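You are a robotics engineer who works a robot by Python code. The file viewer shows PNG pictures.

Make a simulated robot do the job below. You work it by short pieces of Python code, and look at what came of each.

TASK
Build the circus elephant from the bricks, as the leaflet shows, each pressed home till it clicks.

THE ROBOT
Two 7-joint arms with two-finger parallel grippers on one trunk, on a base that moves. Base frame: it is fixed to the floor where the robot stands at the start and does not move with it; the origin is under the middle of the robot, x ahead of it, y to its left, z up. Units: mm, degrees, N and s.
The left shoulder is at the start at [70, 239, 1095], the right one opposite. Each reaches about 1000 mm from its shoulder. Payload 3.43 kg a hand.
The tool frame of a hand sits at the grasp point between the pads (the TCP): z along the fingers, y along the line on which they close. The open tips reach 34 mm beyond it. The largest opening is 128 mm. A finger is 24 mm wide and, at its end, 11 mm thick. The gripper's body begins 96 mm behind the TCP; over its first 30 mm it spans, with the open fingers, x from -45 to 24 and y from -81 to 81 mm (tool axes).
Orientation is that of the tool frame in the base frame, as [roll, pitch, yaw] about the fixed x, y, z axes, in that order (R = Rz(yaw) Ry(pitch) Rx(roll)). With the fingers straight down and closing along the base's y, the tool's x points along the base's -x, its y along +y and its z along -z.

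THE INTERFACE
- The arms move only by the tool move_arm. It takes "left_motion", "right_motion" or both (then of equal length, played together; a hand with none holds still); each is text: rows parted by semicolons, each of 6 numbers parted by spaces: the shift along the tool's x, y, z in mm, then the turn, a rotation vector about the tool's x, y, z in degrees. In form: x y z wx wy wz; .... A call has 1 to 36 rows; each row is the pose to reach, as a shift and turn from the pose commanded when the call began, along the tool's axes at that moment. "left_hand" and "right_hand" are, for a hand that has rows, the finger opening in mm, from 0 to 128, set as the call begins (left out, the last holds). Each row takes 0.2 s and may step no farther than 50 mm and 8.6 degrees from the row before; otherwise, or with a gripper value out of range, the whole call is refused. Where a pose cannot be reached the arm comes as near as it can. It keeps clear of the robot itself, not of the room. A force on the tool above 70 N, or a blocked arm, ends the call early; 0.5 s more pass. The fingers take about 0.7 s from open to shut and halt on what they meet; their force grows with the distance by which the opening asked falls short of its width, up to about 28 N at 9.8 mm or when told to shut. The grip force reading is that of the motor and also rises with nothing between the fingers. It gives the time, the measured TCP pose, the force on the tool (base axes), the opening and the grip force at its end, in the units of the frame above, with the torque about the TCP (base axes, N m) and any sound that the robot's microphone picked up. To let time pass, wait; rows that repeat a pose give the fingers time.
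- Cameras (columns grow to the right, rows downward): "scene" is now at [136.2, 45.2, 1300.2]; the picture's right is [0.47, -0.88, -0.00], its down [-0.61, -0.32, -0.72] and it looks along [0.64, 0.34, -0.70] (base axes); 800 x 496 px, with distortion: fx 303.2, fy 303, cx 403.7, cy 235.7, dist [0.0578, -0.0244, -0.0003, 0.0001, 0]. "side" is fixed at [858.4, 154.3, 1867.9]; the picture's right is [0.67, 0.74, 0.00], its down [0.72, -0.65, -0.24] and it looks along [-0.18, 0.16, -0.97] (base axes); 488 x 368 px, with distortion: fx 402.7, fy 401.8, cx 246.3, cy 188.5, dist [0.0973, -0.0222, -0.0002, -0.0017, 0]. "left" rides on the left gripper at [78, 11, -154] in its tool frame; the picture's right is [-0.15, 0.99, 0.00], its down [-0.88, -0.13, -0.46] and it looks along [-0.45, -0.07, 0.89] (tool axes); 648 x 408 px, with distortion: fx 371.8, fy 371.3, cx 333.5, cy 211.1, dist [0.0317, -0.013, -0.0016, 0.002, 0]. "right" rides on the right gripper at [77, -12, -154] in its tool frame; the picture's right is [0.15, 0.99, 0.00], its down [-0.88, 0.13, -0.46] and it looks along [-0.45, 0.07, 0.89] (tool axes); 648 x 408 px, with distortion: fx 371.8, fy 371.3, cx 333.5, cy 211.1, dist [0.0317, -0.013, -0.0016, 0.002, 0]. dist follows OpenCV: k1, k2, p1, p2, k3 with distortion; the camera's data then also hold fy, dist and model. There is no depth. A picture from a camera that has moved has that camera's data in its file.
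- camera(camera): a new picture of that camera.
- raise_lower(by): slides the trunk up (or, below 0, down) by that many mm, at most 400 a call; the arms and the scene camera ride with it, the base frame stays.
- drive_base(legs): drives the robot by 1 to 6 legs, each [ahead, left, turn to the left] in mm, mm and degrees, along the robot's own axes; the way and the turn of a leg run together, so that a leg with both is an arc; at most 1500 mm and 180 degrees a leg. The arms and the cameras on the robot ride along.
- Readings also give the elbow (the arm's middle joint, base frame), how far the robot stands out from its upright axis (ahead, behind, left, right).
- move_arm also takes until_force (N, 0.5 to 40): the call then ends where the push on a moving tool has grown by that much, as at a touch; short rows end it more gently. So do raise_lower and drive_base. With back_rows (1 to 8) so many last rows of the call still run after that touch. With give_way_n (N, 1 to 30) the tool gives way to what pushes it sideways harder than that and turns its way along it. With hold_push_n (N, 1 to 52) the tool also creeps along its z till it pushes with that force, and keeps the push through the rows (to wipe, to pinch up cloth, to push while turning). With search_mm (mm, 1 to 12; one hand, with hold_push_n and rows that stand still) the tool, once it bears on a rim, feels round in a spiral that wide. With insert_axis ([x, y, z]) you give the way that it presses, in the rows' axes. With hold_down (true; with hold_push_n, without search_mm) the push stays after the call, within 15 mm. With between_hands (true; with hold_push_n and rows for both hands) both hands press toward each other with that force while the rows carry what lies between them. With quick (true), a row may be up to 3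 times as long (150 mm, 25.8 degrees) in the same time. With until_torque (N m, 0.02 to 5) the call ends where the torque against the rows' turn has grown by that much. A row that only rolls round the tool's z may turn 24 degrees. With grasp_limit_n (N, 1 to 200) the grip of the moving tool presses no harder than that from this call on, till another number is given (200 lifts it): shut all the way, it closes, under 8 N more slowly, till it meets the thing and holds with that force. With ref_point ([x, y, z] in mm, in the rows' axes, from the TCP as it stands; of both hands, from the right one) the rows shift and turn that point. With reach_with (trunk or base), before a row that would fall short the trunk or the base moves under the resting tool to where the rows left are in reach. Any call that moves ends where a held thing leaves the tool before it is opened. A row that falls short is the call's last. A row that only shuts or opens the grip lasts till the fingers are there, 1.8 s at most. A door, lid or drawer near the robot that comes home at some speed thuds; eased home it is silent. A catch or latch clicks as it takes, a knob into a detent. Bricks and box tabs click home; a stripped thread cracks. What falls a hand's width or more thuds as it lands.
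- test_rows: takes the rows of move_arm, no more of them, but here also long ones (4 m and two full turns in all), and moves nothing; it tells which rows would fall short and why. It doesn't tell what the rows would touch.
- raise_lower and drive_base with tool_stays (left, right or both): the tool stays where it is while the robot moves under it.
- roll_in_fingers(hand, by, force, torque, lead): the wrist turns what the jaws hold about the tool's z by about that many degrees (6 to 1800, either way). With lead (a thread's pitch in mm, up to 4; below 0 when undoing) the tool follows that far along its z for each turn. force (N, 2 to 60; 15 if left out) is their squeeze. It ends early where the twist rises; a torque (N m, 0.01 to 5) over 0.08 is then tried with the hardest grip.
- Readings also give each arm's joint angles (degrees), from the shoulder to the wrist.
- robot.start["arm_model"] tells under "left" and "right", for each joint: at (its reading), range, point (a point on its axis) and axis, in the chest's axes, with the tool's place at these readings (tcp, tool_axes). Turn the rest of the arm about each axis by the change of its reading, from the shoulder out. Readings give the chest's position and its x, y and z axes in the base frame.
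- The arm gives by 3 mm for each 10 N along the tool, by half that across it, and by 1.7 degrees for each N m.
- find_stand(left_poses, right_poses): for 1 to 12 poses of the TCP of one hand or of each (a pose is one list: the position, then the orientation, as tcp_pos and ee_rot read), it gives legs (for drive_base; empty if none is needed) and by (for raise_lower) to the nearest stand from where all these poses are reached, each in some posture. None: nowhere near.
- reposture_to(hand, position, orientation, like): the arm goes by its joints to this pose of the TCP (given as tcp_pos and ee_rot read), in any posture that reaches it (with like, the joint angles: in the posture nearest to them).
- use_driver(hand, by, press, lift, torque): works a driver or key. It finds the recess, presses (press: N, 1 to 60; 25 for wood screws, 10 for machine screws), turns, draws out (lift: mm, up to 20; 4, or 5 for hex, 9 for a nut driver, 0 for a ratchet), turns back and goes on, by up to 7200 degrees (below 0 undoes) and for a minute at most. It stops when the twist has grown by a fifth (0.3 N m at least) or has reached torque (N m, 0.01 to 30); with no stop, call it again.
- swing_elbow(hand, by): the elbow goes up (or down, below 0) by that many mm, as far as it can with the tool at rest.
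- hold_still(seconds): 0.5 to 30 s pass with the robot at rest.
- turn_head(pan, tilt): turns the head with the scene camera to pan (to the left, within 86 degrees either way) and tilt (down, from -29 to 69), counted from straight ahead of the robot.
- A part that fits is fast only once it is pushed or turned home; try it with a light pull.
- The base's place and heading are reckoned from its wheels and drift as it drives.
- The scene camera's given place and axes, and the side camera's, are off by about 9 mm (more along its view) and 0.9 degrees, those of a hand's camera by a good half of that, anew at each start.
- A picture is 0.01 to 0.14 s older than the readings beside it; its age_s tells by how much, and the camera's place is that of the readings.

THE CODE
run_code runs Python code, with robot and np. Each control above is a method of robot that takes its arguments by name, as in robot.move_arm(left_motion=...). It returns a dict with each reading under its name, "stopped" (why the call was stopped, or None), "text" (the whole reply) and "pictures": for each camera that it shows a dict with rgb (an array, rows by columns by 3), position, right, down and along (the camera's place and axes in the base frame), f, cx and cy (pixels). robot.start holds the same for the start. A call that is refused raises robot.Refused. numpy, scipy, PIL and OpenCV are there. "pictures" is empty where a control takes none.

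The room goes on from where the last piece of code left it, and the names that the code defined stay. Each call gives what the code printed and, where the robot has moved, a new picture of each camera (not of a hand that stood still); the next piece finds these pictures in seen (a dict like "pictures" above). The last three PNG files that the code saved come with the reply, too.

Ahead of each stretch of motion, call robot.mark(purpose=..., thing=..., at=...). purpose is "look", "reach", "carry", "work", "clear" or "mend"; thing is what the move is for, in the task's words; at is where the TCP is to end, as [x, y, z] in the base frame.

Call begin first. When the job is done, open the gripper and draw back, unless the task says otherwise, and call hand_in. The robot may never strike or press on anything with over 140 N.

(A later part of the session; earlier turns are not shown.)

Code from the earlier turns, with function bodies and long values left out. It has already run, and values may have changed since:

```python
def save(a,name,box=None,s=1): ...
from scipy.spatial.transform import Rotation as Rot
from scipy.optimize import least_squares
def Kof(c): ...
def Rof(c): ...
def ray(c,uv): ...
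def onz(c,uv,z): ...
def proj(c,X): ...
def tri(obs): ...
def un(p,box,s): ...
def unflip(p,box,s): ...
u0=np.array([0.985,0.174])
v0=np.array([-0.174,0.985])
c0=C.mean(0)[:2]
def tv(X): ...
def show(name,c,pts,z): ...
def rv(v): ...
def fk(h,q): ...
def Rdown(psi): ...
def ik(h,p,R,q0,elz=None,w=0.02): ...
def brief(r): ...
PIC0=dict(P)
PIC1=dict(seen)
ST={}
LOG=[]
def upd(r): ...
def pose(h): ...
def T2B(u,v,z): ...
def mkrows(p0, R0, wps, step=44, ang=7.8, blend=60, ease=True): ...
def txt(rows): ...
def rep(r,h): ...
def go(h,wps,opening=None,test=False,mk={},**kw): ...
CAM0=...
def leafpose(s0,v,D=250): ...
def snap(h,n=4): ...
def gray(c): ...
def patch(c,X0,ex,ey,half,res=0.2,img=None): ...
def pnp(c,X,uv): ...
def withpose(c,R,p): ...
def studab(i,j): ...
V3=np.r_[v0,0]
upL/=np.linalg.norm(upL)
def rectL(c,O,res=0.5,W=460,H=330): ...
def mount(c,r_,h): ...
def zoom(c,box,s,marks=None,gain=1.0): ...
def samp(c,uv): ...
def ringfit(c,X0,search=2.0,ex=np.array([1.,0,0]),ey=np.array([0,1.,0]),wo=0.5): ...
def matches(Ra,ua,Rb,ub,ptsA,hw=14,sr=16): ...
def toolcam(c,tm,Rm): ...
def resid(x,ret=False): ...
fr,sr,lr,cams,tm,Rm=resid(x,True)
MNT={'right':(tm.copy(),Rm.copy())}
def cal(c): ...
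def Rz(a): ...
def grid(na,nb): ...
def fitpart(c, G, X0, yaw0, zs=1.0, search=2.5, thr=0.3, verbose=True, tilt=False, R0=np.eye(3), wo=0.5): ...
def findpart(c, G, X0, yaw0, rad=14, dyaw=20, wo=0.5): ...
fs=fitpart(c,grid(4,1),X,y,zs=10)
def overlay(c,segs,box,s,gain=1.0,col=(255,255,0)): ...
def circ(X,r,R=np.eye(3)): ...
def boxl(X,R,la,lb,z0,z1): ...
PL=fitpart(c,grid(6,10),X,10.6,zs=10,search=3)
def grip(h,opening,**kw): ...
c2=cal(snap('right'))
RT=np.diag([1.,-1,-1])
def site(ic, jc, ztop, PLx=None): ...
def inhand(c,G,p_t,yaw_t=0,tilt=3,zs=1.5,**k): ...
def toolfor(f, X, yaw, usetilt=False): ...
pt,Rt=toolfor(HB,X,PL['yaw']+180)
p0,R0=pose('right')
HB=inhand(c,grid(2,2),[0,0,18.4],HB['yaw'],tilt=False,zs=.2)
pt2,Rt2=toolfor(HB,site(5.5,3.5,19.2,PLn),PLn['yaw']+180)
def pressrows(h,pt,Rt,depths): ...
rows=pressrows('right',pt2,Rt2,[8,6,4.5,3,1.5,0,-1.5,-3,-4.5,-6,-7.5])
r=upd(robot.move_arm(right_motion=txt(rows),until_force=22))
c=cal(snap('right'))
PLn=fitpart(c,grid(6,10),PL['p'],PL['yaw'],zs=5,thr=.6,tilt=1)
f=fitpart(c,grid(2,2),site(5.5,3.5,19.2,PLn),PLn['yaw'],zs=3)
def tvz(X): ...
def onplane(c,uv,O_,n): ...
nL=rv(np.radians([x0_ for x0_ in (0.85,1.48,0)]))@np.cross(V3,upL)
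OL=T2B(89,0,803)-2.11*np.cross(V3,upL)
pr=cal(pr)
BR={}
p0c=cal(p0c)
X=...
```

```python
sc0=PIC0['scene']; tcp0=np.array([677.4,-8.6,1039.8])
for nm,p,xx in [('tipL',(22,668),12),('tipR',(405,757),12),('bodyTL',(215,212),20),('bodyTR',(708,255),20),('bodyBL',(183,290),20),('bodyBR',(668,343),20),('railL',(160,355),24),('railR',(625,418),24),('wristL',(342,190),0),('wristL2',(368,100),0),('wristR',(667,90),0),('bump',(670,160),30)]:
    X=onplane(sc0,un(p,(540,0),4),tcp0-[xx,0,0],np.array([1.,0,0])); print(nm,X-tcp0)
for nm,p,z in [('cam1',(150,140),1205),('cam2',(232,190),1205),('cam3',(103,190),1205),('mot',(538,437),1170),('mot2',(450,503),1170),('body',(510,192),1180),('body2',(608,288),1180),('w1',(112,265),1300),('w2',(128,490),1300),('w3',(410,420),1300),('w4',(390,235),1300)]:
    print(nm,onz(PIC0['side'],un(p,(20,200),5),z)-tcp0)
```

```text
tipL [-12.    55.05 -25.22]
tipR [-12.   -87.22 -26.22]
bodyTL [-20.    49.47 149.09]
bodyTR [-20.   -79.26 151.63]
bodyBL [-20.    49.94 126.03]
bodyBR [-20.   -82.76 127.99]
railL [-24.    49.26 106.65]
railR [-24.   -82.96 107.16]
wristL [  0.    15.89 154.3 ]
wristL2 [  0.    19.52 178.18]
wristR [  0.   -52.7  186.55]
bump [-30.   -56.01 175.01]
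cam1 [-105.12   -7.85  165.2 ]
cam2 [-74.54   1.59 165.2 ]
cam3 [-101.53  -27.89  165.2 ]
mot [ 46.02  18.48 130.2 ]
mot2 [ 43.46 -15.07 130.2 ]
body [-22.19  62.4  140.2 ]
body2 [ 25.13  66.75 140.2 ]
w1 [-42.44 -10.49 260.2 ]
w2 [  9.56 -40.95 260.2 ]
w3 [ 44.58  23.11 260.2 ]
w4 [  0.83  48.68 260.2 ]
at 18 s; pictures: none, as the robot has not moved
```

```python
def boxpts(x,y,z,d=12):
    g=[np.linspace(a,b,max(2,int(np.ceil((b-a)/d))+1)) for a,b in (x,y,z)]
    return np.array(np.meshgrid(*g)).reshape(3,-1).T
def handpts(h,o):
    cy=-12 if h=='right' else 12
    L=[boxpts((-12,12),(o/2,o/2+12),(-10,34)),boxpts((-12,12),(-o/2-12,-o/2),(-10,34)),boxpts((-12,12),(o/2,o/2+17),(-110,-10)),boxpts((-12,12),(-o/2-17,-o/2),(-110,-10)),
       boxpts((-26,26),(-68,68),(-145,-96)),boxpts((-47,-26),(-21,21),(-145,-96)),boxpts((30,110),(cy-17,cy+17),(-185,-135))]
    t=np.linspace(0,2*np.pi,24,endpoint=False)
    L+=[np.c_[56*np.cos(t),56*np.sin(t),np.full(24,z)] for z in np.arange(-285,-140,15)]
    return np.vstack(L)
def totv(X): return np.c_[(X[:,:2]-c0)@u0,(X[:,:2]-c0)@v0,X[:,2]]
def segd(Pq,a,b):
    a=np.array(a,float);b=np.array(b,float); t=np.clip((Pq-a)@(b-a)/((b-a)@(b-a)),0,1); return np.linalg.norm(Pq-a-t[:,None]*(b-a),axis=1)
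def obst(X):
    Q=totv(X)
    d2=segd(np.c_[Q[:,0]+Q[:,1]*0.012,Q[:,2]],(88,800),(240,1069)); dv=np.maximum(np.maximum(-174-Q[:,1],Q[:,1]-250),0)
    dl=np.hypot(d2,dv)-2
    ds=np.minimum(segd(Q,(273,-88,803),(195,-88,985)),segd(Q,(269,166,803),(192,166,985)))-5
    return {'leaflet':np.minimum(dl,ds),'wall':np.minimum(489.5-Q[:,1]*0.011-Q[:,0],720-Q[:,1])}
def chest(): return np.array(ST['chest position']),np.array(ST['chest axes']).T
def check(h,poses,o,show=True):
    cp_,cR=chest()
    if cR[1,0]<0: cR=cR.T
    q=np.array(ST[h+'_joint angles'],float); HP=handpts(h,o); out={}
    for k,(p,R) in enumerate(poses):
        q,e,pts=ik(h,cR.T@(p-cp_),cR.T@R,q); pts=pts@cR.T+cp_
        for nm,X,rad in (('hand',HP@R.T+p,0),('arm',np.linspace(pts[3],pts[5],16),55),('elbow',pts[3:4],75)):
            for ob,d in obst(X).items():
                key=nm+'-'+ob; dd=d.min()-rad
                if key not in out or dd<out[key][0]: out[key]=(round(float(dd)),k)
    if show: print('clear',{k:v for k,v in out.items() if v[0]<80},'of',len(poses),'q end',q.round(0),'elbow',tvz(pts[3]).round(0))
    return min(v[0] for v in out.values())
def cmdpose(h):
    p,R=pose(h); F=R.T@np.array(ST[h+'_wrist_force'])
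    if np.linalg.norm(F)>2.5: p=p-R@(F*[.15,.15,.3])
    return p,R
def go(h,wps,opening=None,test=False,mk={},minclear=6,extra=[],hold=0,**kw):
    p0,R0=cmdpose(h); rows,poses=mkrows(p0,R0,wps,**mk)
    if hold: rows=np.vstack([np.zeros((hold,6)),rows])
    o=opening if opening is not None else ST[h+'_opening']
    cl=check(h,poses+extra,o)
    t=robot.test_rows(**{h+'_motion':txt(rows)})
    if test or 'every row is in reach' not in t['text'] or cl<minclear:
        print('NOT MOVED',len(rows),'rows;',t['text']); return None
    a={h+'_motion':txt(rows)}
    if opening is not None: a[h+'_hand']=opening
    r=upd(robot.move_arm(**a,**kw)); rep(r,h); LOG.append(r); return r
def rep(r,h):
    print('t',r['time_s'],'stop',r['stopped'],'|',h,r[h+'_tcp_pos'],r[h+'_ee_rot'],'F',r[h+'_wrist_force'],'T',r[h+'_wrist_torque'],'open',r[h+'_opening'],'grip',r[h+'_grip_force'],'q',np.round(r[h+'_joint angles']),'elb',np.r_[tv(np.array(r[h+'_elbow'])),r[h+'_elbow'][2]].round(0))
    std=('time_s','left_','right_','trunk','robot x','stands','chest','head','right joints','left joints')
    for l in r['text'].split('\n'):
        if not l.startswith(std): print('   >>',l)
PL=PLn
robot.mark(purpose='clear',thing='first round light-blue leg brick',at=list(pose('right')[0]))
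r=upd(robot.move_arm(right_motion='0 0 -6.3 0 0 0')); rep(r,'right')
p0,R0=pose('right')
Xr=BR['round_r'][0]+4*V3; Rh=Rdown(185); ph=np.r_[Xr[:2],872]
robot.mark(purpose='reach',thing='second round light-blue leg brick',at=list(ph))
r=go('right',[(p0+[0,0,45],R0,25),(T2B(50,-265,900),Rh,70),(ph,Rh)],opening=44,hold=1,extra=[(ph-[0,0,31],Rh)])
```

```text
t 18.4 stop None | right [515.5, 281.6, 845.7] [-179.8, -0.1, -169.9] F [-2.4, 0.0, 5.7] T [0.02, -0.01, 0.0] open 30.1 grip 27.9 q [  76.    7. -120.  122. -120.   72.  -56.] elb [ 167. -291. 1199.]
clear {'hand-leaflet': (15, 11), 'arm-leaflet': (45, 11)} of 12 q end [  87.   39. -128.  111. -109.   54.  -96.] elbow [ 102. -516. 1283.]
t 21.9 stop None | right [725.7, 66.8, 873.0] [-180.0, -0.2, -174.9] F [-0.7, -0.8, 0.6] T [-0.01, 0.0, -0.04] open 44.1 grip 0.0 q [  88.   42. -124.  114. -107.   59.  -98.] elb [  94. -531. 1292.]
at 22 s; pictures: scene, right, side
```

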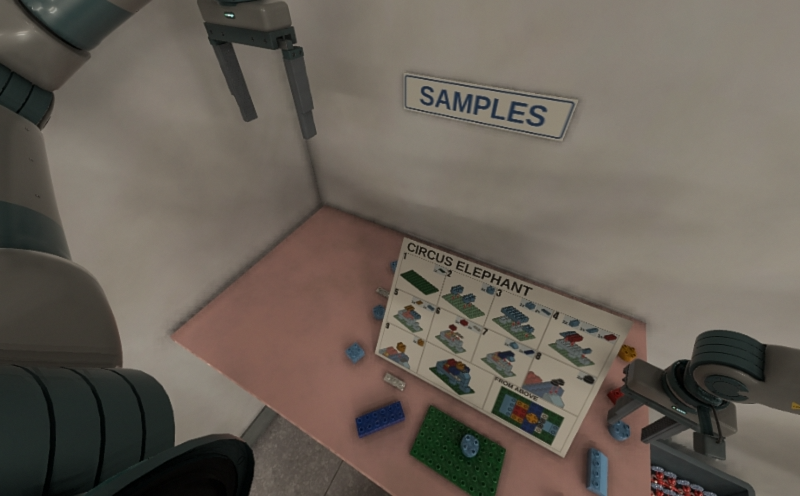

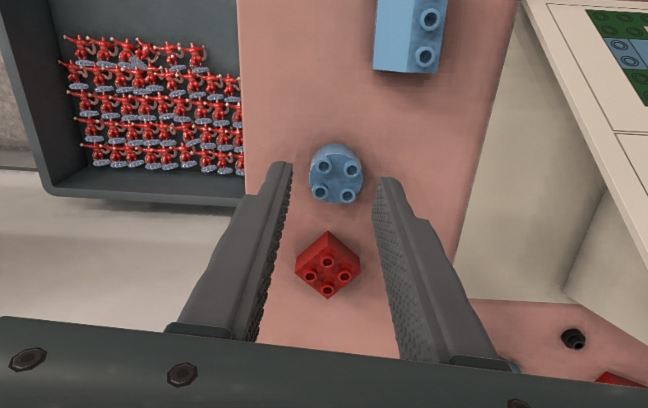

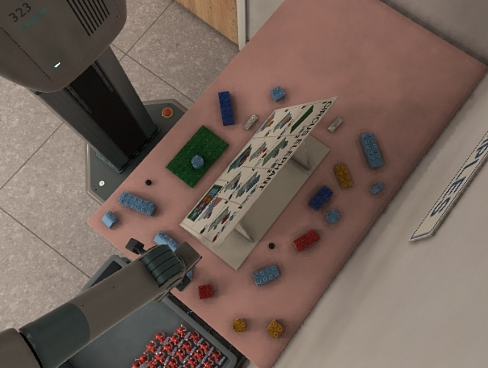

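```python
def measure(h,G,X0,yaw0,dyaw=12,rad=9,zs=.8,**k):
    c=cal(snap(h)); X,y=findpart(c,G,X0,yaw0,rad=rad,dyaw=dyaw); return c,fitpart(c,G,X,y,zs=zs,**k)
def pick(h,f,G,psi,thing,height=23.7,tip=8,off=(0,0),opening=None,close=0,tilt=None,**kw):
    # off: where the TCP stands from the studs' centre, in the part's axes
    Rg=Rdown(psi)
    if tilt is not None: Rg=Rg@rv(np.radians(tilt))
    ptip=f['p']+Rz(f['yaw'])@np.r_[off,0]+[0,0,tip-height]; pg=ptip-34*Rg[:,2]
    robot.mark(purpose='reach',thing=thing,at=list(pg))
    p0,R0=pose(h); d=max(min((p0[2]-pg[2])*.6,height-tip+3),3)
    r=go(h,[(pg+[0,0,d],Rg,6),(pg,Rg)],opening=opening,mk=dict(step=22))
    if r is None or r['stopped']: return None
    c1=cal(snap(h,2)); f1=fitpart(c1,G,f['p'],f['yaw'],zs=.8)
    if f1 is not None:
        e=c1['R'].T@(f1['p']-c1['tcp'])-Rg.T@(f['p']-pg); print('offset before closing',e)
        if np.abs(e[:2]).max()>2.5: print('NOT CLOSED'); return None
    r=grip(h,close,**kw)
    c2=cal(snap(h)); p_t=Rg.T@(f['p']-pg)
    if f1 is not None: p_t[2]=(p_t[2]+(c1['R'].T@(f1['p']-c1['tcp']))[2]*2)/3; p_t[0]+=e[0]
    R0t=c2['R'].T@Rz(psi)   # level part frame, x along the tool's x
    ct=withpose(c2,MNT[h][1],MNT[h][0])
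    H=fitpart(ct,G,p_t,f['yaw']-psi,zs=.3,R0=R0t)
    H['G0']=G; H['R0']=R0t; return H
def rehand(c,H,zs=.15,**k):
    ct=withpose(c,MNT[c['hand']][1],MNT[c['hand']][0])
    N=fitpart(ct,H['G0'],H['p'],H['yaw'],zs=zs,R0=H['R0'],**k); N['G0']=H['G0'];N['R0']=H['R0']; return N
def toolfor(H,X,yaw):
    R=Rz(yaw)@H['R'].T
    return X-R@H['p'],R
c,f=measure('right',grid(2,2),Xr,5)
H=pick('right',f,grid(2,2),180+f['yaw'],'second round light-blue leg brick')
if H:
    pt,Rt=toolfor(H,site(5.5,1.5,19.2+4.5+6),PL['yaw'])
    print(pt,Rot.from_matrix(Rt).as_euler('xyz',degrees=True))
    p0,R0=pose('right')
    robot.mark(purpose='carry',thing='second round light-blue leg brick',at=list(pt))
    r=go('right',[(p0+[0,0,50],R0,22),(T2B(30,-250,895),Rt,70),(pt+[0,0,32],Rt,25),(pt,Rt)])
```

```text
fit n=4/4 [726.38  68.4  822.9    5.91] err max 0.07 med 0.06 score min 0.81
clear {'hand-leaflet': (14, 2), 'arm-leaflet': (43, 2)} of 3 q end [  85.   40. -124.  110. -109.   57.  -98.] elbow [  97. -522. 1270.]
t 22.9 stop None | right [726.7, 69.1, 841.5] [-179.7, -0.3, -174.3] F [0.2, -0.5, 0.9] T [0.0, 0.03, 0.01] open 44.1 grip 0.0 q [  85.   41. -124.  111. -110.   58.  -98.] elb [  95. -520. 1271.]
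fit n=4/4 [727.09  68.36 822.18   6.03] err max 0.12 med 0.07 score min 0.84
offset before closing [-0.41 -0.67  1.02]
t 23.9 stop None | right [726.4, 68.7, 841.2] [-179.9, 0.0, -174.4] F [-0.6, 0.2, 0.5] T [0.04, 0.0, -0.01] open 30.3 grip 28.0 q [  85.   41. -124.  111. -110.   58.  -98.] elb [  94. -525. 1269.]
fit n=4/4 [  -0.24   -0.04   18.99 -179.93] err max 0.16 med 0.13 score min 0.66
[483.08 275.51 857.39] [-179.9    -0.   -170.19]
clear {'hand-leaflet': (14, 0), 'arm-leaflet': (50, 0)} of 12 q end [  72.    7. -116.  126. -122.   80.  -53.] elbow [ 156. -292. 1171.]
t 27.0 stop None | right [482.7, 274.9, 856.9] [179.9, 0.1, -170.1] F [0.2, -0.9, 0.3] T [0.01, -0.03, -0.01] open 30.3 grip 27.8 q [  72.    8. -116.  128. -122.   80.  -52.] elb [ 160. -291. 1173.]
at 27 s; pictures: scene, right, side
```

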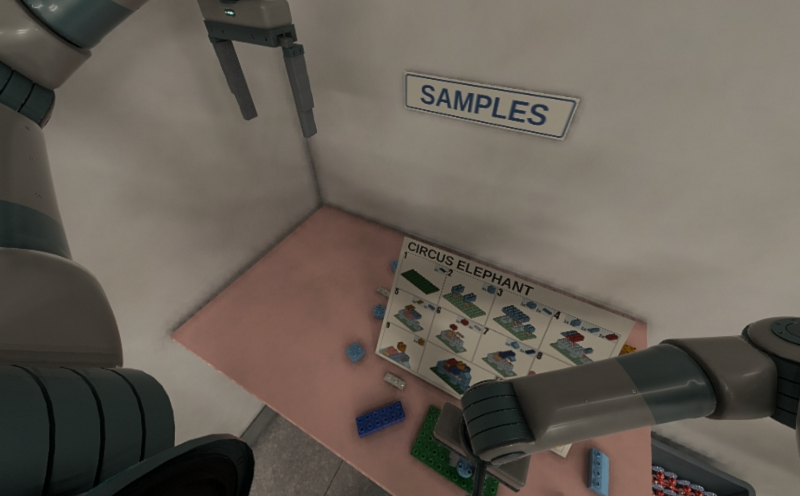

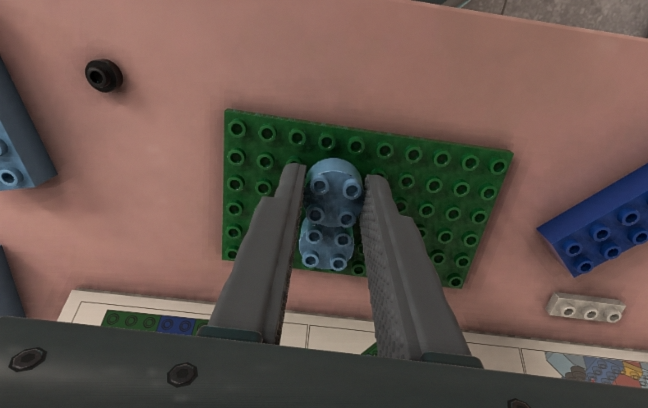

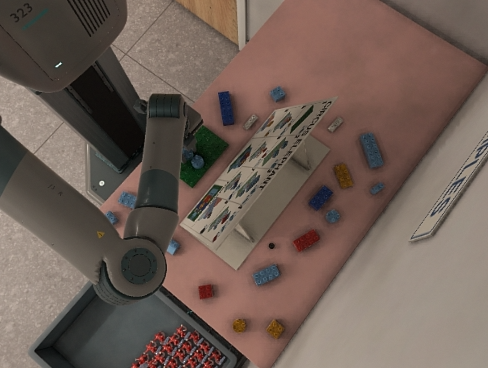

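```python
PARTS=[]   # placed: (name,i0,i1,j0,j1,zbase,height,stud columns)
def addpart(name,i0,i1,j0,j1,zb,hh=19.2,cols=None): PARTS.append((name,i0,i1,j0,j1,zb,hh,cols or list(range(i0,i1+1))))
def modelstuds():
    S_=[(i,j,0.) for i in range(10) for j in range(6)]
    for n,i0,i1,j0,j1,zb,hh,cols in PARTS: S_+=[(i,j,zb+hh) for i in cols for j in range(j0,j1+1)]
    S_=[s for s in S_ if not any(p[1]<=s[0]<=p[2] and p[3]<=s[1]<=p[4] and abs(p[5]-s[2])<.1 for p in PARTS)]
    return np.array([[(j-2.5)*16,(4.5-i)*16,z] for i,j,z in S_])
def raybox(o,Xs,lo,hi):
    d=Xs-o
    with np.errstate(divide='ignore',invalid='ignore'):
        t1=(np.array(lo)-o)/d;t2=(np.array(hi)-o)/d
    tn=np.minimum(t1,t2).max(1);tf=np.maximum(t1,t2).min(1)
    return (tn<tf)&(tn<.995)&(tf>0)
def visible(c,G,PLx,H=None):
    Rp=Rz(PLx['yaw']); o=Rp.T@(c['position']-PLx['p']); ok=np.ones(len(G),bool)
    ot=MNT[c['hand']][0]; op=c['opening']
    for d in [(0,0),(4,0),(-4,0),(0,4),(0,-4)]:
        Xs=G+np.r_[d,0]
        for n,i0,i1,j0,j1,zb,hh,cols in PARTS:
            ok&=~raybox(o,Xs,((j0-3)*16+.5,(4-i1)*16+.5,zb-4.5),((j1-2)*16-.5,(5-i0)*16-.5,zb+hh-4.5))
        Xt=(Xs@Rp.T+PLx['p']-c['tcp'])@c['R']
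        for sg in(1,-1):
            a,b=sorted([sg*op/2,sg*(op/2+11)]); ok&=~raybox(ot,Xt,(-12,a,-10),(12,b,34))
            a,b=sorted([sg*op/2,sg*(op/2+15)]); ok&=~raybox(ot,Xt,(-12,a,-100),(12,b,-8))
        ok&=~raybox(ot,Xt,(-25,-68,-145),(25,68,-96))
        if H is not None:
            e=np.abs(H['G0']).max(0)+8+np.array(H.get('pad',[0,0,0]))
            ok&=~raybox(H['R'].T@(ot-H['p']),(Xt-H['p'])@H['R'],(-e[0],-e[1],-H.get('height',23.7)),(e[0],e[1],0))
    uv=proj(c,G@Rp.T+PLx['p']); ok&=(uv[:,0]>10)&(uv[:,0]<638)&(uv[:,1]>10)&(uv[:,1]<398)
    return ok
def locate(c,H=None,thr=.45,search=3,**k):
    G=modelstuds(); G=G[visible(c,G,PL,H)]
    f=fitpart(c,G,PL['p'],PL['yaw'],zs=3,thr=thr,search=search,verbose=False,**k)
    good=f['e']<max(.45,3*np.median(f['e']))
    return fitpart(c,f['G'][good],f['p'],f['yaw'],zs=3,thr=thr,search=1.2,**k)
def press(h,pt,Rt,thing,force=20,start=None,side=None):
    p0,R0=pose(h); top=p0[2]-pt[2]; over=force*.3+1.5
    d=list(np.arange(top-3,6,-4))+list(np.arange(5,-over-.1,-1.6))
    if d[-1]>-over+.3: d.append(-over)
    rows=pressrows(h,pt,Rt,d+[d[-1],-1.2])
    robot.mark(purpose='work',thing=thing,at=list(pt))
    r=upd(robot.move_arm(**{h+'_motion':txt(rows)},until_force=min(40,force+10),back_rows=1)); rep(r,h); LOG.append(r)
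    return r
def verify(h,H,ic,jc,ztop,yaw):
    global PL
    c=cal(snap(h)); N=rehand(c,H,zs=.6); PLn=locate(c,N|{k:H[k] for k in('height','pad') if k in H})
    X=c['tcp']+c['R']@N['p']; e=Rz(PLn['yaw']).T@(X-site(ic,jc,ztop,PLn))
    Rw=c['R']@N['R']; print('seat error (rows,cols,z)',e,'yaw',(np.degrees(np.arctan2(Rw[1,0],Rw[0,0]))-PLn['yaw']-yaw+180)%360-180,'slip',N['p']-H['p'])
    PL=PLn; return e
def align(h,H,ic,jc,ztop,yaw):
    global PL
    c=cal(snap(h)); N=rehand(c,H); H.update(N); PL=locate(c,H)
    pt,Rt=toolfor(H,site(ic,jc,ztop),PL['yaw']+yaw)
    print('to go (rows,cols,z)',Rz(PL['yaw']).T@(pt-c['tcp']),Rot.from_matrix(Rt@c['R'].T).as_rotvec(degrees=True))
    return pt,Rt
addpart('leg1',5,6,3,4,0)
pt,Rt=align('right',H,5.5,1.5,19.2,0)
r=press('right',pt,Rt,'second round light-blue leg brick')
verify('right',H,5.5,1.5,19.2,0)
```

```text
fit n=4/4 [  -0.27   -0.04   19.   -180.02] err max 0.32 med 0.23 score min 0.78
fit n=32/32 [497.98 295.09 808.93  10.17] err max 0.31 med 0.09 score min 0.79
to go (rows,cols,z) [ 2.33  1.26 -9.77] [-0.21  0.06 -0.02]
t 29.8 stop None | right [483.7, 276.9, 847.0] [-179.7, 0.2, -170.1] F [0.3, -0.9, 5.0] T [0.08, -0.03, 0.0] open 30.3 grip 27.9 q [  71.    7. -117.  126. -123.   80.  -53.] elb [ 155. -292. 1166.]
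   >> heard: click
fit n=4/4 [  -0.28   -0.03   19.03 -179.99] err max 0.27 med 0.25 score min 0.73
fit n=34/34 [496.84 295.14 809.2   10.11] err max 0.45 med 0.09 score min 0.85
seat error (rows,cols,z) [ 0.22  0.22 -0.43] yaw 0.10575856216823354 slip [-0.01  0.01  0.03]
at 30 s; pictures: scene, right, side
```

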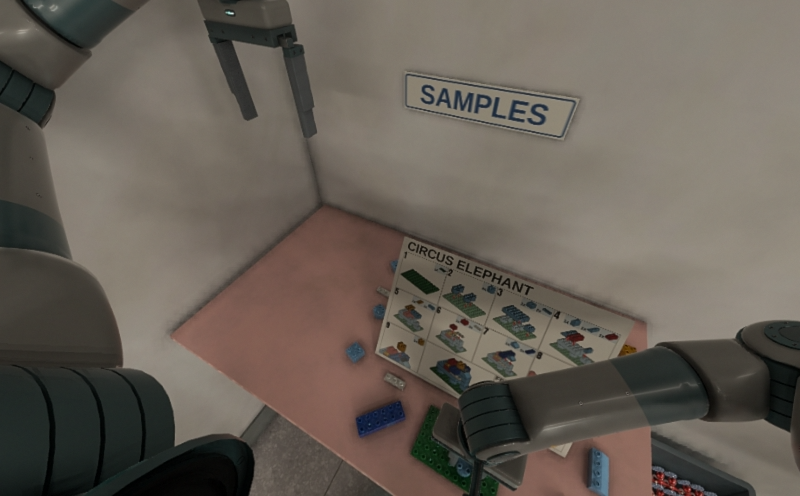

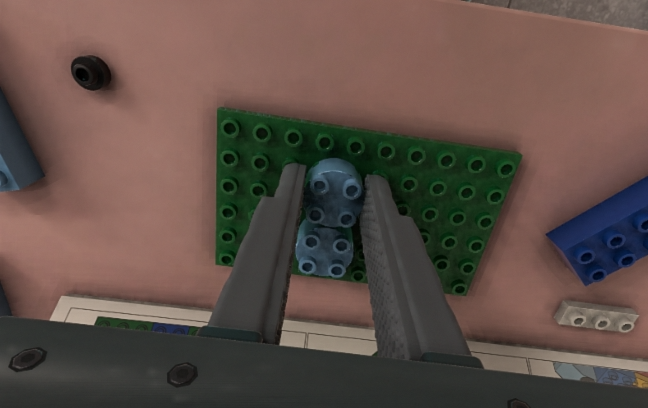

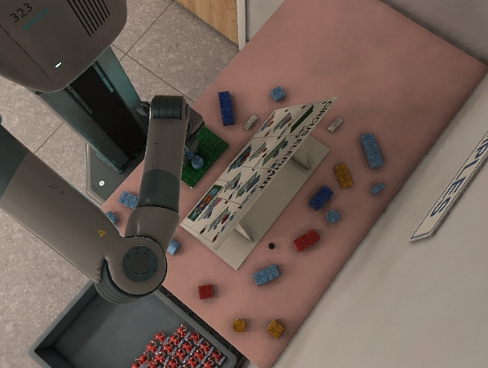

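```python
addpart('leg2',5,6,1,2,0)
L1=snap('left',8); print(ST['left_tcp_pos'],ST['left_ee_rot'],L1['position'])
save(np.hstack([zoom(PIC0['left'],(175,155,255,235),10,gain=1.4),zoom(L1,(450,115,530,195),10,gain=1.4)]),'a.png')
save(np.hstack([zoom(L1,(175,155,255,235),10,gain=1.4),zoom(PIC0['left'],(450,115,530,195),10,gain=1.4)]),'b.png')
```

```text
[597.8, 789.9, 1306.4] [-179.9, -0.2, -169.6] [ 522.1  787.7 1460.8]
at 30 s; pictures: a.png, b.png
```

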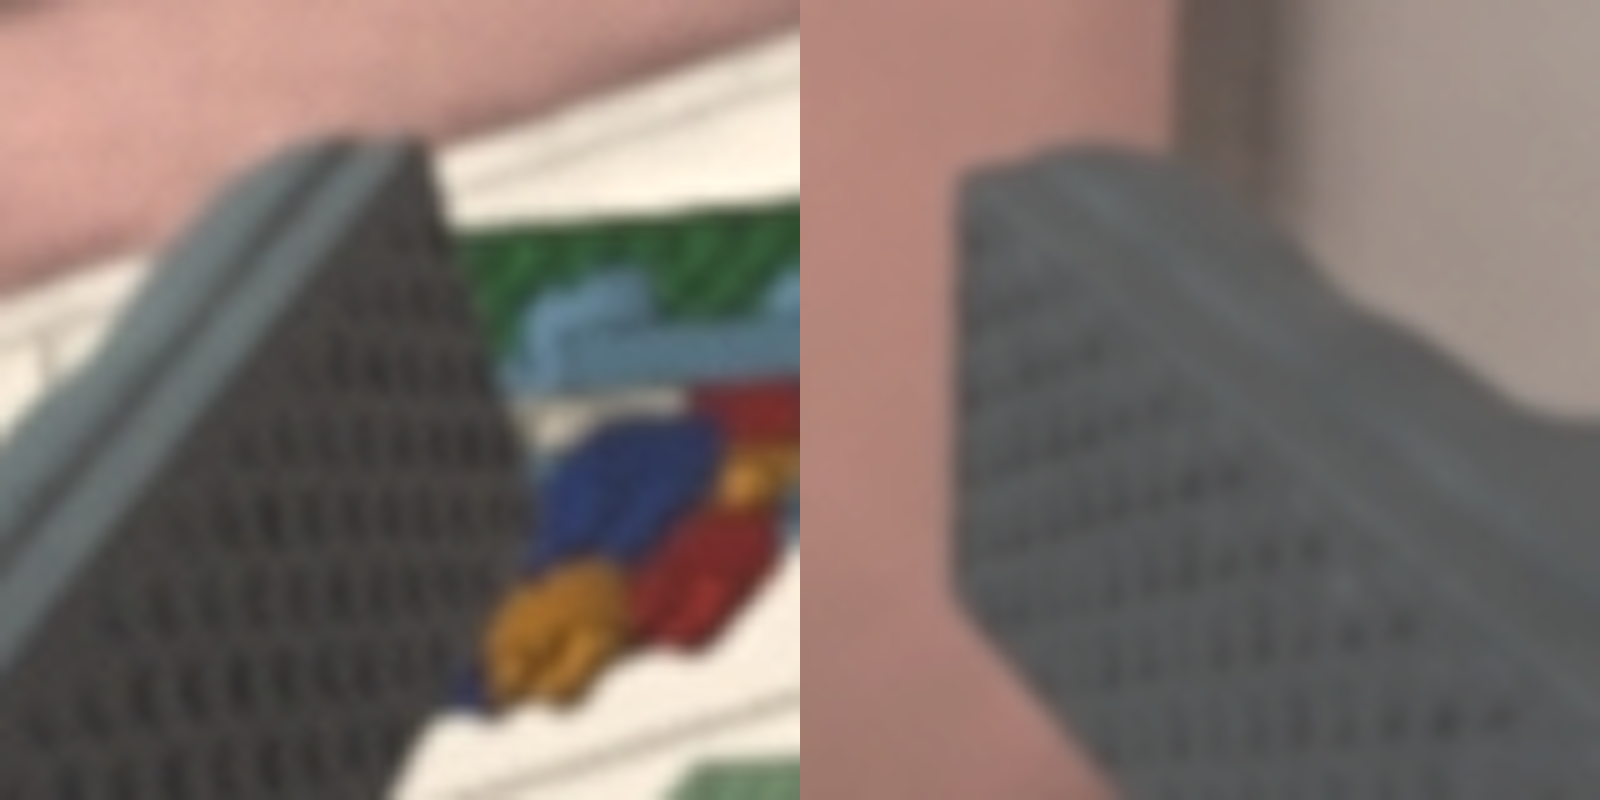

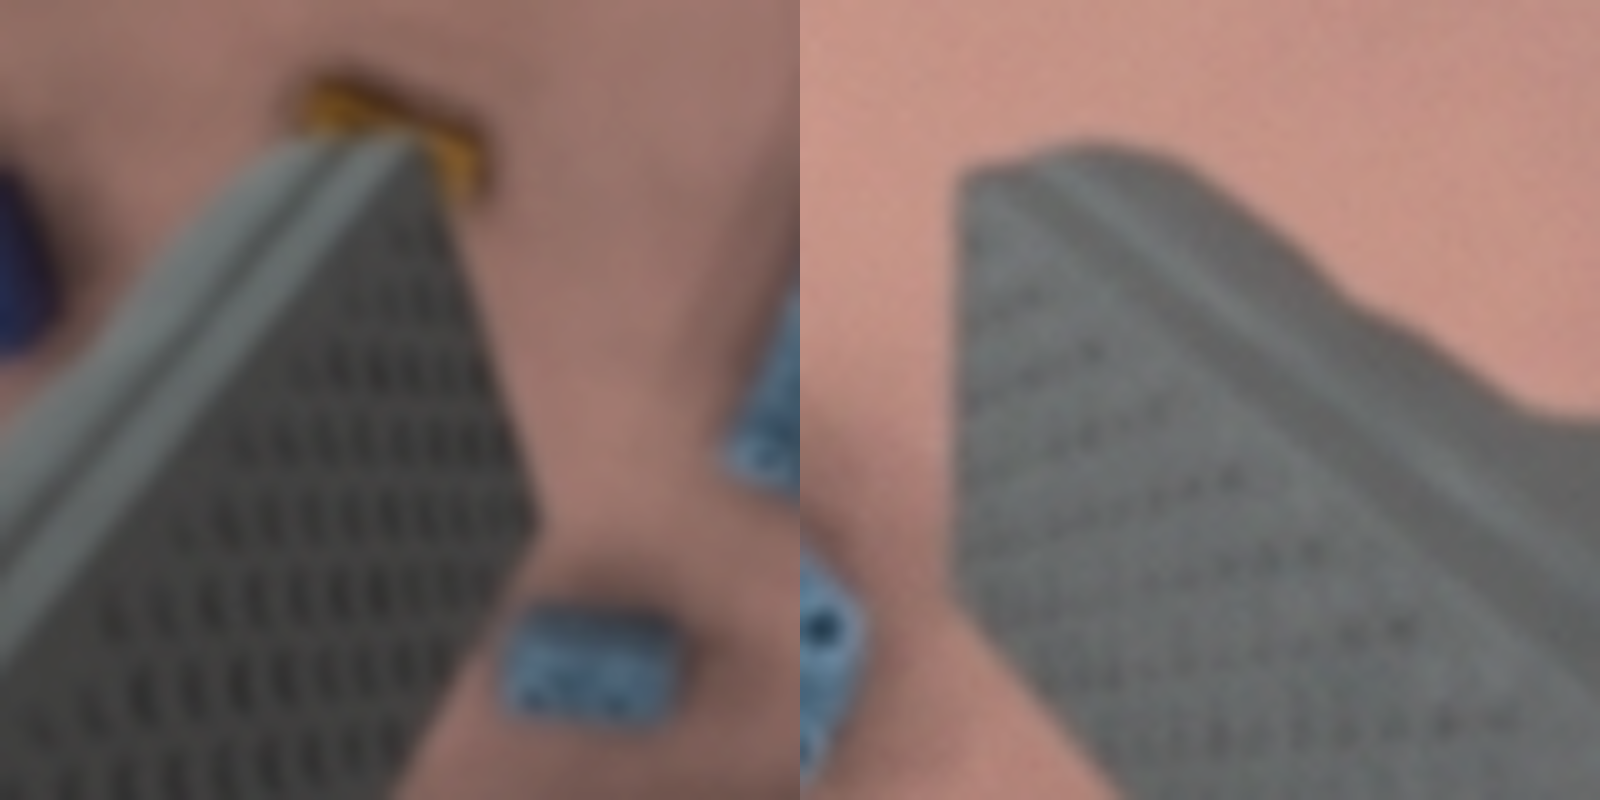

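```python
fingL=[((1,-1,127.9),un((421,135),(175,155),10)),((-1,-1,127.9),un((545,528),(175,155),10)),((1,1,127.9),un((157,172),(450,115),10)),((-1,1,127.9),un((150,597),(450,115),10))]
L0=dict(PIC0['left']); L0.update(hand='left',tcp=np.array([504.6,498.3,1082.6]),R=Rot.from_euler('xyz',[-180,0,179.9],degrees=True).as_matrix(),opening=127.9)
ptsL={(0,5):(958,666),(9,5):(1283,549),(9,0):(1409,746),(0,0):(1062,881),(4,5):(1106,612),(4,0):(1221,819)}
Rc,pc=pnp(L0,[studab(*k) for k in ptsL],[unflip(p,(100,60),3) for p in ptsL.values()]); cp=withpose(L0,Rc,pc)
oL={}
for i in range(10):
    for j in range(6):
        uv,s=ringfit(cp,studab(i,j))
        if uv is not None and s>.2: oL[(i,j)]=uv
Rc,pc=pnp(L0,[studab(*k) for k in oL],list(oL.values())); cp=withpose(L0,Rc,pc)
print(len(oL),pc,np.round(sorted(np.linalg.norm(proj(cp,studab(*k))-v) for k,v in oL.items()),2)[::6])
tL=np.array([77.,12,-154]); RL=CAM0['left'][1]
LOBS=[(L0,np.array([studab(*k) for k in oL]),np.array(list(oL.values())),np.array([497,291,809.3,10.3]),np.array([10,10,.4,1]))]
def calleft(extra=None):
    def res(x,ret=False):
        tm=tL+x[:3];Rm=RL@rv(np.radians(x[3:6])); ct=withpose(L0,Rm,tm)
        fr=np.concatenate([proj(ct,np.array([s[0]*11.62,s[1]*(s[2]/2+.66),34]))-uv for s,uv in fingL])
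        r=[x[:3]/4,x[3:6]/.6,fr/.5]
        for k,(c,G,UV,pr_,sg) in enumerate(LOBS):
            d=x[6+10*k:16+10*k]; R=c['R']@rv(np.radians(d[3:6]));p=c['tcp']+d[:3]; pl=pr_+d[6:]
            r+=[d[:3]/.7,d[3:6]/.12,d[6:]/sg,(proj(withpose(c,R@Rm,p+R@tm),G@Rz(pl[3]).T+pl[:3])-UV).ravel()/.25]
        if extra is not None: r.append(extra(tm,Rm))
        if ret: return tm,Rm,fr
        return np.concatenate(r)
    s=least_squares(res,np.zeros(6+10*len(LOBS)),loss='soft_l1'); tm,Rm,fr=res(s.x,True)
    print(s.x[:6],np.sqrt(np.diag(np.linalg.inv(s.jac.T@s.jac)))[:6],fr,'\n',s.x[6:].reshape(-1,10)); MNT['left']=(tm,Rm)
calleft()
l0=cal(L0); l1=cal(L1)
for k,G,uv,z,dy in [('round_l',grid(2,2),(443,182),822.4,45),('lb22',grid(2,2),(415,85),822.4,45),('white_f',grid(3,1),(313,109),809.6,90),('white_b',grid(3,1),(467,216),809.6,90),('navy6',grid(6,2),(277,33),822.4,90)]:
    X,y=findpart(l0,G,onz(l0,uv,z),10,rad=8,dyaw=dy); print(k,tvz(X),y)
    if k!='white_b': BR[k]=(X+4*V3,y)
for k,G,uv,z,dy in [('round_l',grid(2,2),(229,83),822.4,45),('white_b',grid(3,1),(253,117),809.6,90),('lb6_b',grid(6,2),(266,183),822.4,90),('red4',grid(4,2),(109,208),822.4,90)]:
    X,y=findpart(l1,G,onz(l1,uv,z),10,rad=8,dyaw=dy); print('L1',k,tvz(X),y)
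print('leaflet left',[tvz(onplane(l1,p,OL,nL)) for p in [(184,22),(150,172)]],tvz(onz(l1,(219,140),803)))
```

```text
60 [-25.05 221.93 424.75] [0.01 0.04 0.05 0.07 0.08 0.09 0.1  0.11 0.14 0.17]
[-4.68 -5.    2.93 -0.26  0.05  0.13] [0.68 0.68 0.45 0.2  0.18 0.12] [ 0.05  0.23 -0.   -0.28 -0.06 -0.09 -0.    0.12] 
 [[ 0.   -0.    0.1  -0.01 -0.01 -0.   -0.56  0.27 -0.03 -0.  ]]
round_l [181.81 289.87 822.4 ] -17.0
lb22 [ 62.61 283.84 822.4 ] -8.0
white_f [ 52.71 170.09 809.6 ] -80.0
white_b [246.16 312.12 809.6 ] 96.0
navy6 [-26.03 158.9  822.4 ] -33.0
L1 round_l [180.35 294.66 822.4 ] -17.0
L1 white_b [243.77 316.33 809.6 ] 96.0
L1 lb6_b [366.08 311.13 822.4 ] -27.0
L1 red4 [374.92   0.76 822.4 ] 79.0
leaflet left [array([ 86.79, 249.36, 807.99]), array([ 235.66,  254.2 , 1065.83])] [275.96 247.46 803.  ]
at 30 s; pictures: none, as the robot has not moved
```

```python
def go2(W,openings={},holds={},extras={},test=False,minclear=6,mk={}):
    RW={};ok=True
    N=max(len(mkrows(*cmdpose(h),W[h],**mk)[0])+holds.get(h,0) for h in W)
    for h in W:
        p0,R0=cmdpose(h); n=N-holds.get(h,0); k=1.0
        while True:
            rows,poses=mkrows(p0,R0,W[h],step=44*k,ang=7.8*k)
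            if len(rows)>=n or k<.62: break
            k*=.98
        rows=np.vstack([np.zeros((holds.get(h,0),6)),rows]); rows=np.vstack([rows]+[rows[-1:]]*(N-len(rows)))
        RW[h+'_motion']=txt(rows); assert len(rows)==N,(len(rows),N)
        ok&=check(h,poses+extras.get(h,[]),openings.get(h,ST[h+'_opening']))>=minclear
    t=robot.test_rows(**RW)
    if test or not ok or 'every row is in reach' not in t['text']: print('NOT MOVED',N,t['text']); return None
    r=upd(robot.move_arm(**RW,**{h+'_hand':o for h,o in openings.items()}))
    for h in W: rep(r,h)
    return r
def Rt_(psi,ty=0,tx=0): return Rdown(psi)@rv(np.radians([tx,ty,0]))
def above(X,R,dz): return np.array([X[0],X[1],X[2]+dz])-34*R[:,2]   # fingertips dz over X
BR['round_l']=(T2B(180.4,294.7,822.4),-17)
Rl=Rt_(100,-12); pl=above(BR['round_l'][0],Rl,14)
p0,R0=pose('right'); Rr=Rdown(205.6); pr_=above(np.array([497.4,88.3,822.4]),Rr,22)
pl0,Rl0=pose('left')
robot.mark(purpose='reach',thing='third round light-blue leg brick',at=list(pl))
r=go2({'right':[(p0+[0,0,42],R0,18),(pr_+[0,0,12],Rr,15),(pr_,Rr)],'left':[(pl+55*V3+[0,0,110],Rl,60),(pl,Rl)]},openings={'right':46,'left':46},holds={'right':1},extras={'left':[(pl-[0,0,30],Rl)]})
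```

```text
clear {} of 10 q end [  92.   20. -147.  144. -139.   58.  -59.] elbow [ 164. -398. 1303.]
clear {'hand-leaflet': (24, 15), 'arm-leaflet': (55, 16), 'arm-wall': (47, 6), 'elbow-wall': (27, 6)} of 17 q end [  69.   60. -103.  107.   79.  -55.  -42.] elbow [ -27.  568. 1225.]
NOT MOVED 16 right hand would fall short: row 9, 10, 11, 12, 13, 14, 15, 16 (row 9: joint 4 at its end (1 is at the shoulder); short by 18.0 mm and 1.0 degrees; the last pose is in reach with the trunk moved by 50.0 mm; with reach_with the robot looks for a place from which the rows are in reach)
at 30 s; pictures: scene, side
```

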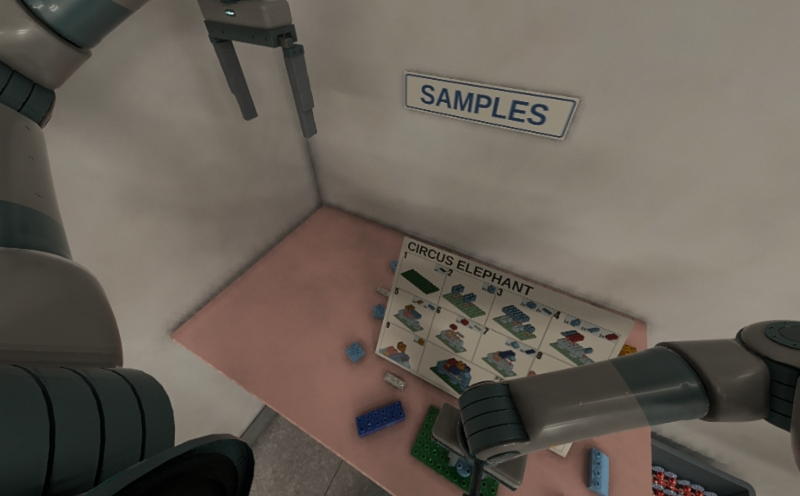

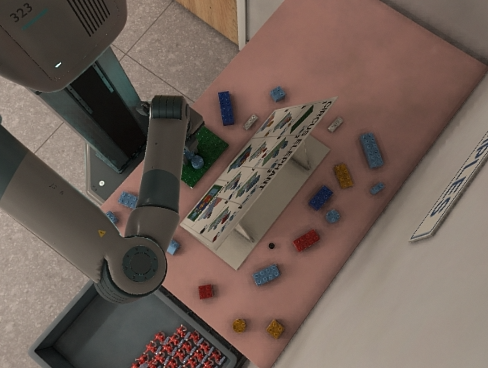

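```python
robot.mark(purpose='clear',thing='second round light-blue leg brick',at=list(pose('right')[0]+[0,0,75]))
r=grip('right',46)
r=upd(robot.raise_lower(by=75)); rep(r,'right'); print(r['chest position'])
p0,R0=pose('right')
robot.mark(purpose='reach',thing='third round light-blue leg brick',at=list(pl))
r=go2({'right':[(pr_+[0,0,22],Rr,20),(pr_,Rr)],'left':[(pl+55*V3+[0,0,110],Rl,60),(pl,Rl)]},openings={'right':46,'left':46},extras={'left':[(pl-[0,0,30],Rl)]})
```

```text
t 30.8 stop None | right [483.4, 276.9, 847.1] [-179.6, 0.0, -170.1] F [1.5, 0.6, -0.5] T [0.01, -0.01, 0.04] open 46.2 grip 0.1 q [  71.    7. -117.  126. -123.   80.  -53.] elb [ 156. -290. 1169.]
t 32.2 stop None | right [483.9, 277.2, 922.2] [-179.6, 0.0, -170.1] F [-0.6, 0.7, -0.1] T [-0.02, -0.01, -0.02] open 46.2 grip 0.1 q [  71.    7. -117.  126. -123.   80.  -53.] elb [ 157. -288. 1239.]
[194.9, 211.7, 1390.7]
clear {} of 9 q end [  73.   31. -136.  137. -143.   69.  -73.] elbow [ 112. -467. 1261.]
clear {'hand-leaflet': (24, 15), 'arm-leaflet': (55, 16), 'arm-wall': (45, 5), 'elbow-wall': (25, 5)} of 17 q end [  64.   55. -107.   99.   77.  -47.  -44.] elbow [ -11.  549. 1267.]
t 36.7 stop None | right [498.5, 87.4, 878.6] [179.7, 0.0, -154.3] F [0.8, 0.1, -0.1] T [-0.01, 0.0, 0.01] open 46.2 grip 0.1 q [  66.   37. -126.  137. -142.   75.  -81.] elb [  74. -502. 1228.]
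t 36.7 stop None | left [623.6, 618.9, 872.5] [179.8, 11.9, 99.8] F [0.7, 0.8, -0.5] T [0.01, -0.02, -0.01] open 45.6 grip 0.0 q [  66.   58. -104.  103.   76.  -51.  -42.] elb [ -20.  560. 1283.]
at 37 s; pictures: scene, right, left, side
```

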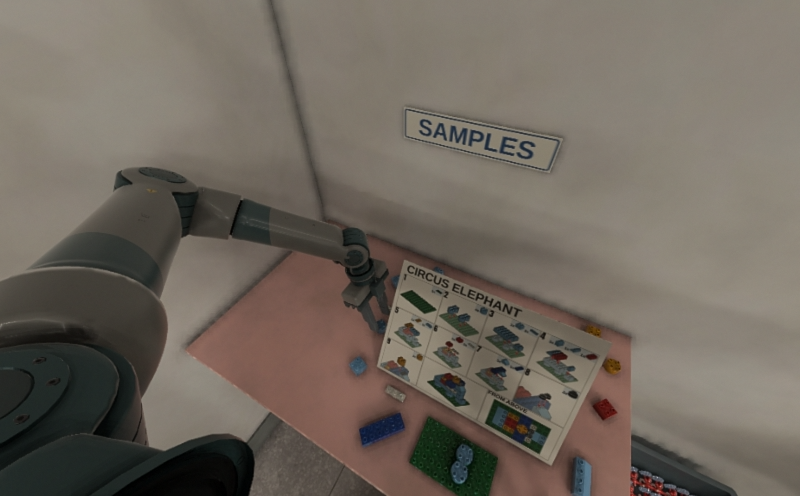

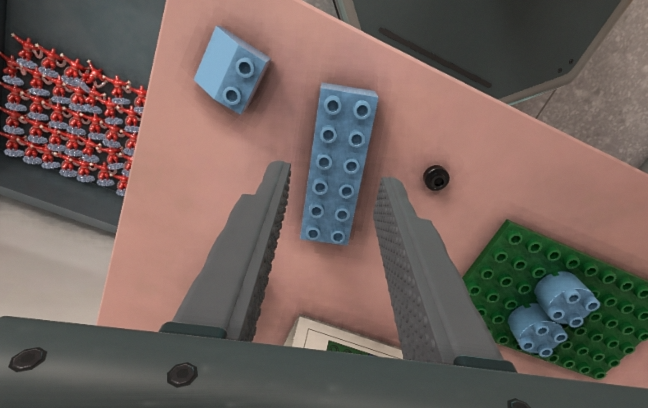

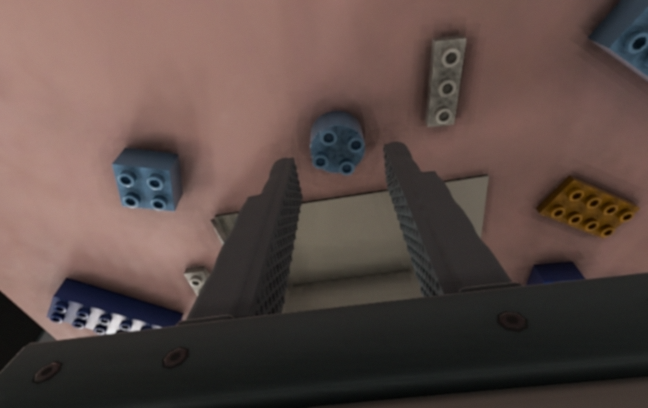

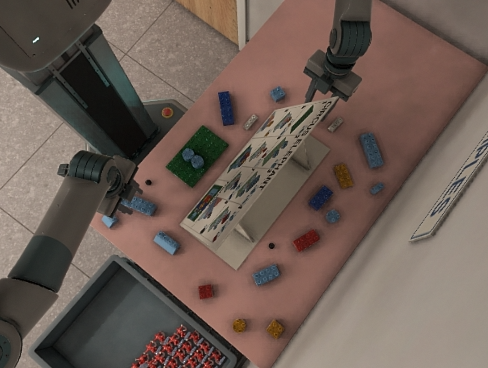

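```python
c,f=measure('left',grid(2,2),*BR['round_l'])
for k,G in (('lb22',grid(2,2)),('yplate',grid(4,2)),('white_b',grid(3,1))):
    X,y=findpart(c,G,BR[k][0],BR[k][1],rad=6,dyaw=6); g=fitpart(c,G,X,y,zs=3); print(k,tvz(g['p']))
H=pick('left',f,grid(2,2),100,'third round light-blue leg brick',tip=9.5,tilt=(0,-12,0))
if H:
    pt,Rt=toolfor(H,site(1.5,3.5,19.2+4.5+6),PL['yaw'])
    print(pt,Rot.from_matrix(Rt).as_euler('xyz',degrees=True))
    p0,R0=pose('left')
    robot.mark(purpose='carry',thing='third round light-blue leg brick',at=list(pt))
    r=go('left',[(p0+[0,0,52]+12*V3,R0,22),(T2B(20,305,902),R0,70),(pt+[0,0,34],Rt,25),(pt,Rt)])
```

```text
fit n=4/4 [623.92 612.4  821.07 -15.96] err max 0.18 med 0.08 score min 0.64
fit n=4/4 [507.08 584.49 820.79  -8.14] err max 0.04 med 0.03 score min 0.79
lb22 [ 60.39 287.39 820.79]
fit n=8/8 [804.45 556.14 809.27 -23.11] err max 0.13 med 0.07 score min 0.59
yplate [348.37 207.72 809.27]
fit n=3/3 [682.65 645.27 808.54  95.91] err max 0.05 med 0.03 score min 0.82
white_b [243.9  316.71 808.54]
clear {'hand-leaflet': (23, 0), 'arm-leaflet': (55, 2)} of 3 q end [  63.   55. -105.   98.   76.  -48.  -44.] elbow [ -14.  548. 1265.]
t 37.9 stop None | left [623.0, 618.6, 839.7] [179.8, 11.9, 99.8] F [-0.5, -0.1, 0.3] T [0.02, 0.03, 0.0] open 45.6 grip 0.1 q [  64.   56. -106.   99.   75.  -48.  -43.] elb [ -13.  549. 1269.]
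fit n=4/4 [624.96 611.87 821.25 -16.01] err max 0.24 med 0.13 score min 0.63
offset before closing [-0.06  0.71 -0.62]
t 38.4 stop None | left [623.2, 619.1, 839.4] [179.9, 12.0, 99.8] F [0.2, 0.0, 1.0] T [0.0, -0.02, 0.0] open 30.5 grip 27.8 q [  64.   56. -106.   99.   75.  -48.  -44.] elb [ -13.  549. 1269.]
fit n=4/4 [  -3.76   -0.06   20.19 -116.17] err max 0.26 med 0.20 score min 0.53
[499.55 351.58 857.87] [179.9   12.   126.08]
clear {'hand-leaflet': (29, 0), 'arm-leaflet': (65, 0), 'arm-wall': (64, 4), 'elbow-wall': (44, 4)} of 12 q end [ 45.  36. -98. 128.  33. -77.  33.] elbow [   5.  438. 1131.]
t 41.3 stop None | left [500.6, 350.9, 857.6] [-179.8, 12.1, 126.2] F [-0.4, -0.2, 0.3] T [0.01, 0.02, 0.01] open 30.5 grip 28.5 q [  46.   36. -100.  129.   33.  -77.   35.] elb [  11.  436. 1134.]
at 41 s; pictures: scene, left, side
```

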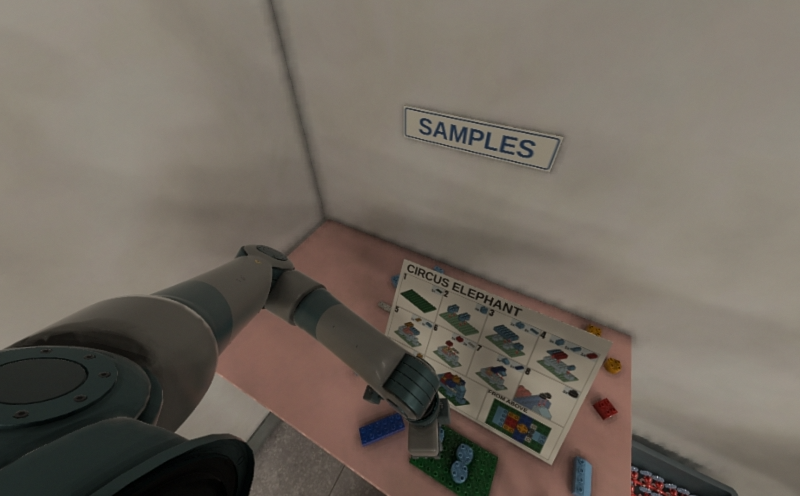

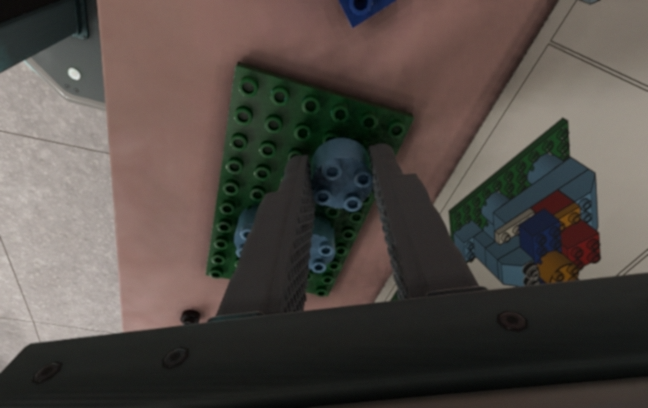

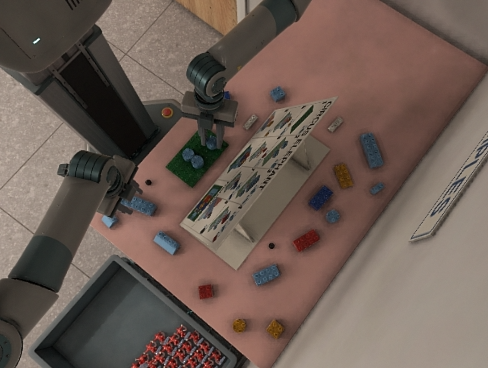

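```python
PLr=dict(PL)
pt,Rt=align('left',H,1.5,3.5,19.2,0)
c=cal(snap('left'))
N=rehand(c,H,zs=3)
X=c['tcp']+c['R']@H['p']; Rw=c['R']@H['R']
segs=boxl(PL['p'],PL['R'],95.8,159.8,-4.5,-10.9)+[circ(X-[0,0,4.5],15.9),circ(X-[0,0,23.7],15.9)]+[circ(PL['p']+PL['R']@g,4.7) for g in PL['G']]+[circ(X+Rw@g,4.7) for g in grid(2,2)]
save(overlay(c,segs,(200,50,430,300),5,gain=1.7),'a.png')
```

```text
fit n=4/4 [  -3.7    -0.08   20.19 -115.84] err max 0.33 med 0.22 score min 0.71
fit n=24/24 [497.73 294.83 808.52  10.2 ] err max 0.33 med 0.13 score min 0.60
to go (rows,cols,z) [ -0.1    0.39 -10.9 ] [ 0.25 -0.18 -0.3 ]
fit n=4/4 [  -3.79   -0.09   20.41 -115.8 ] err max 0.34 med 0.23 score min 0.70
at 41 s; pictures: a.png
```

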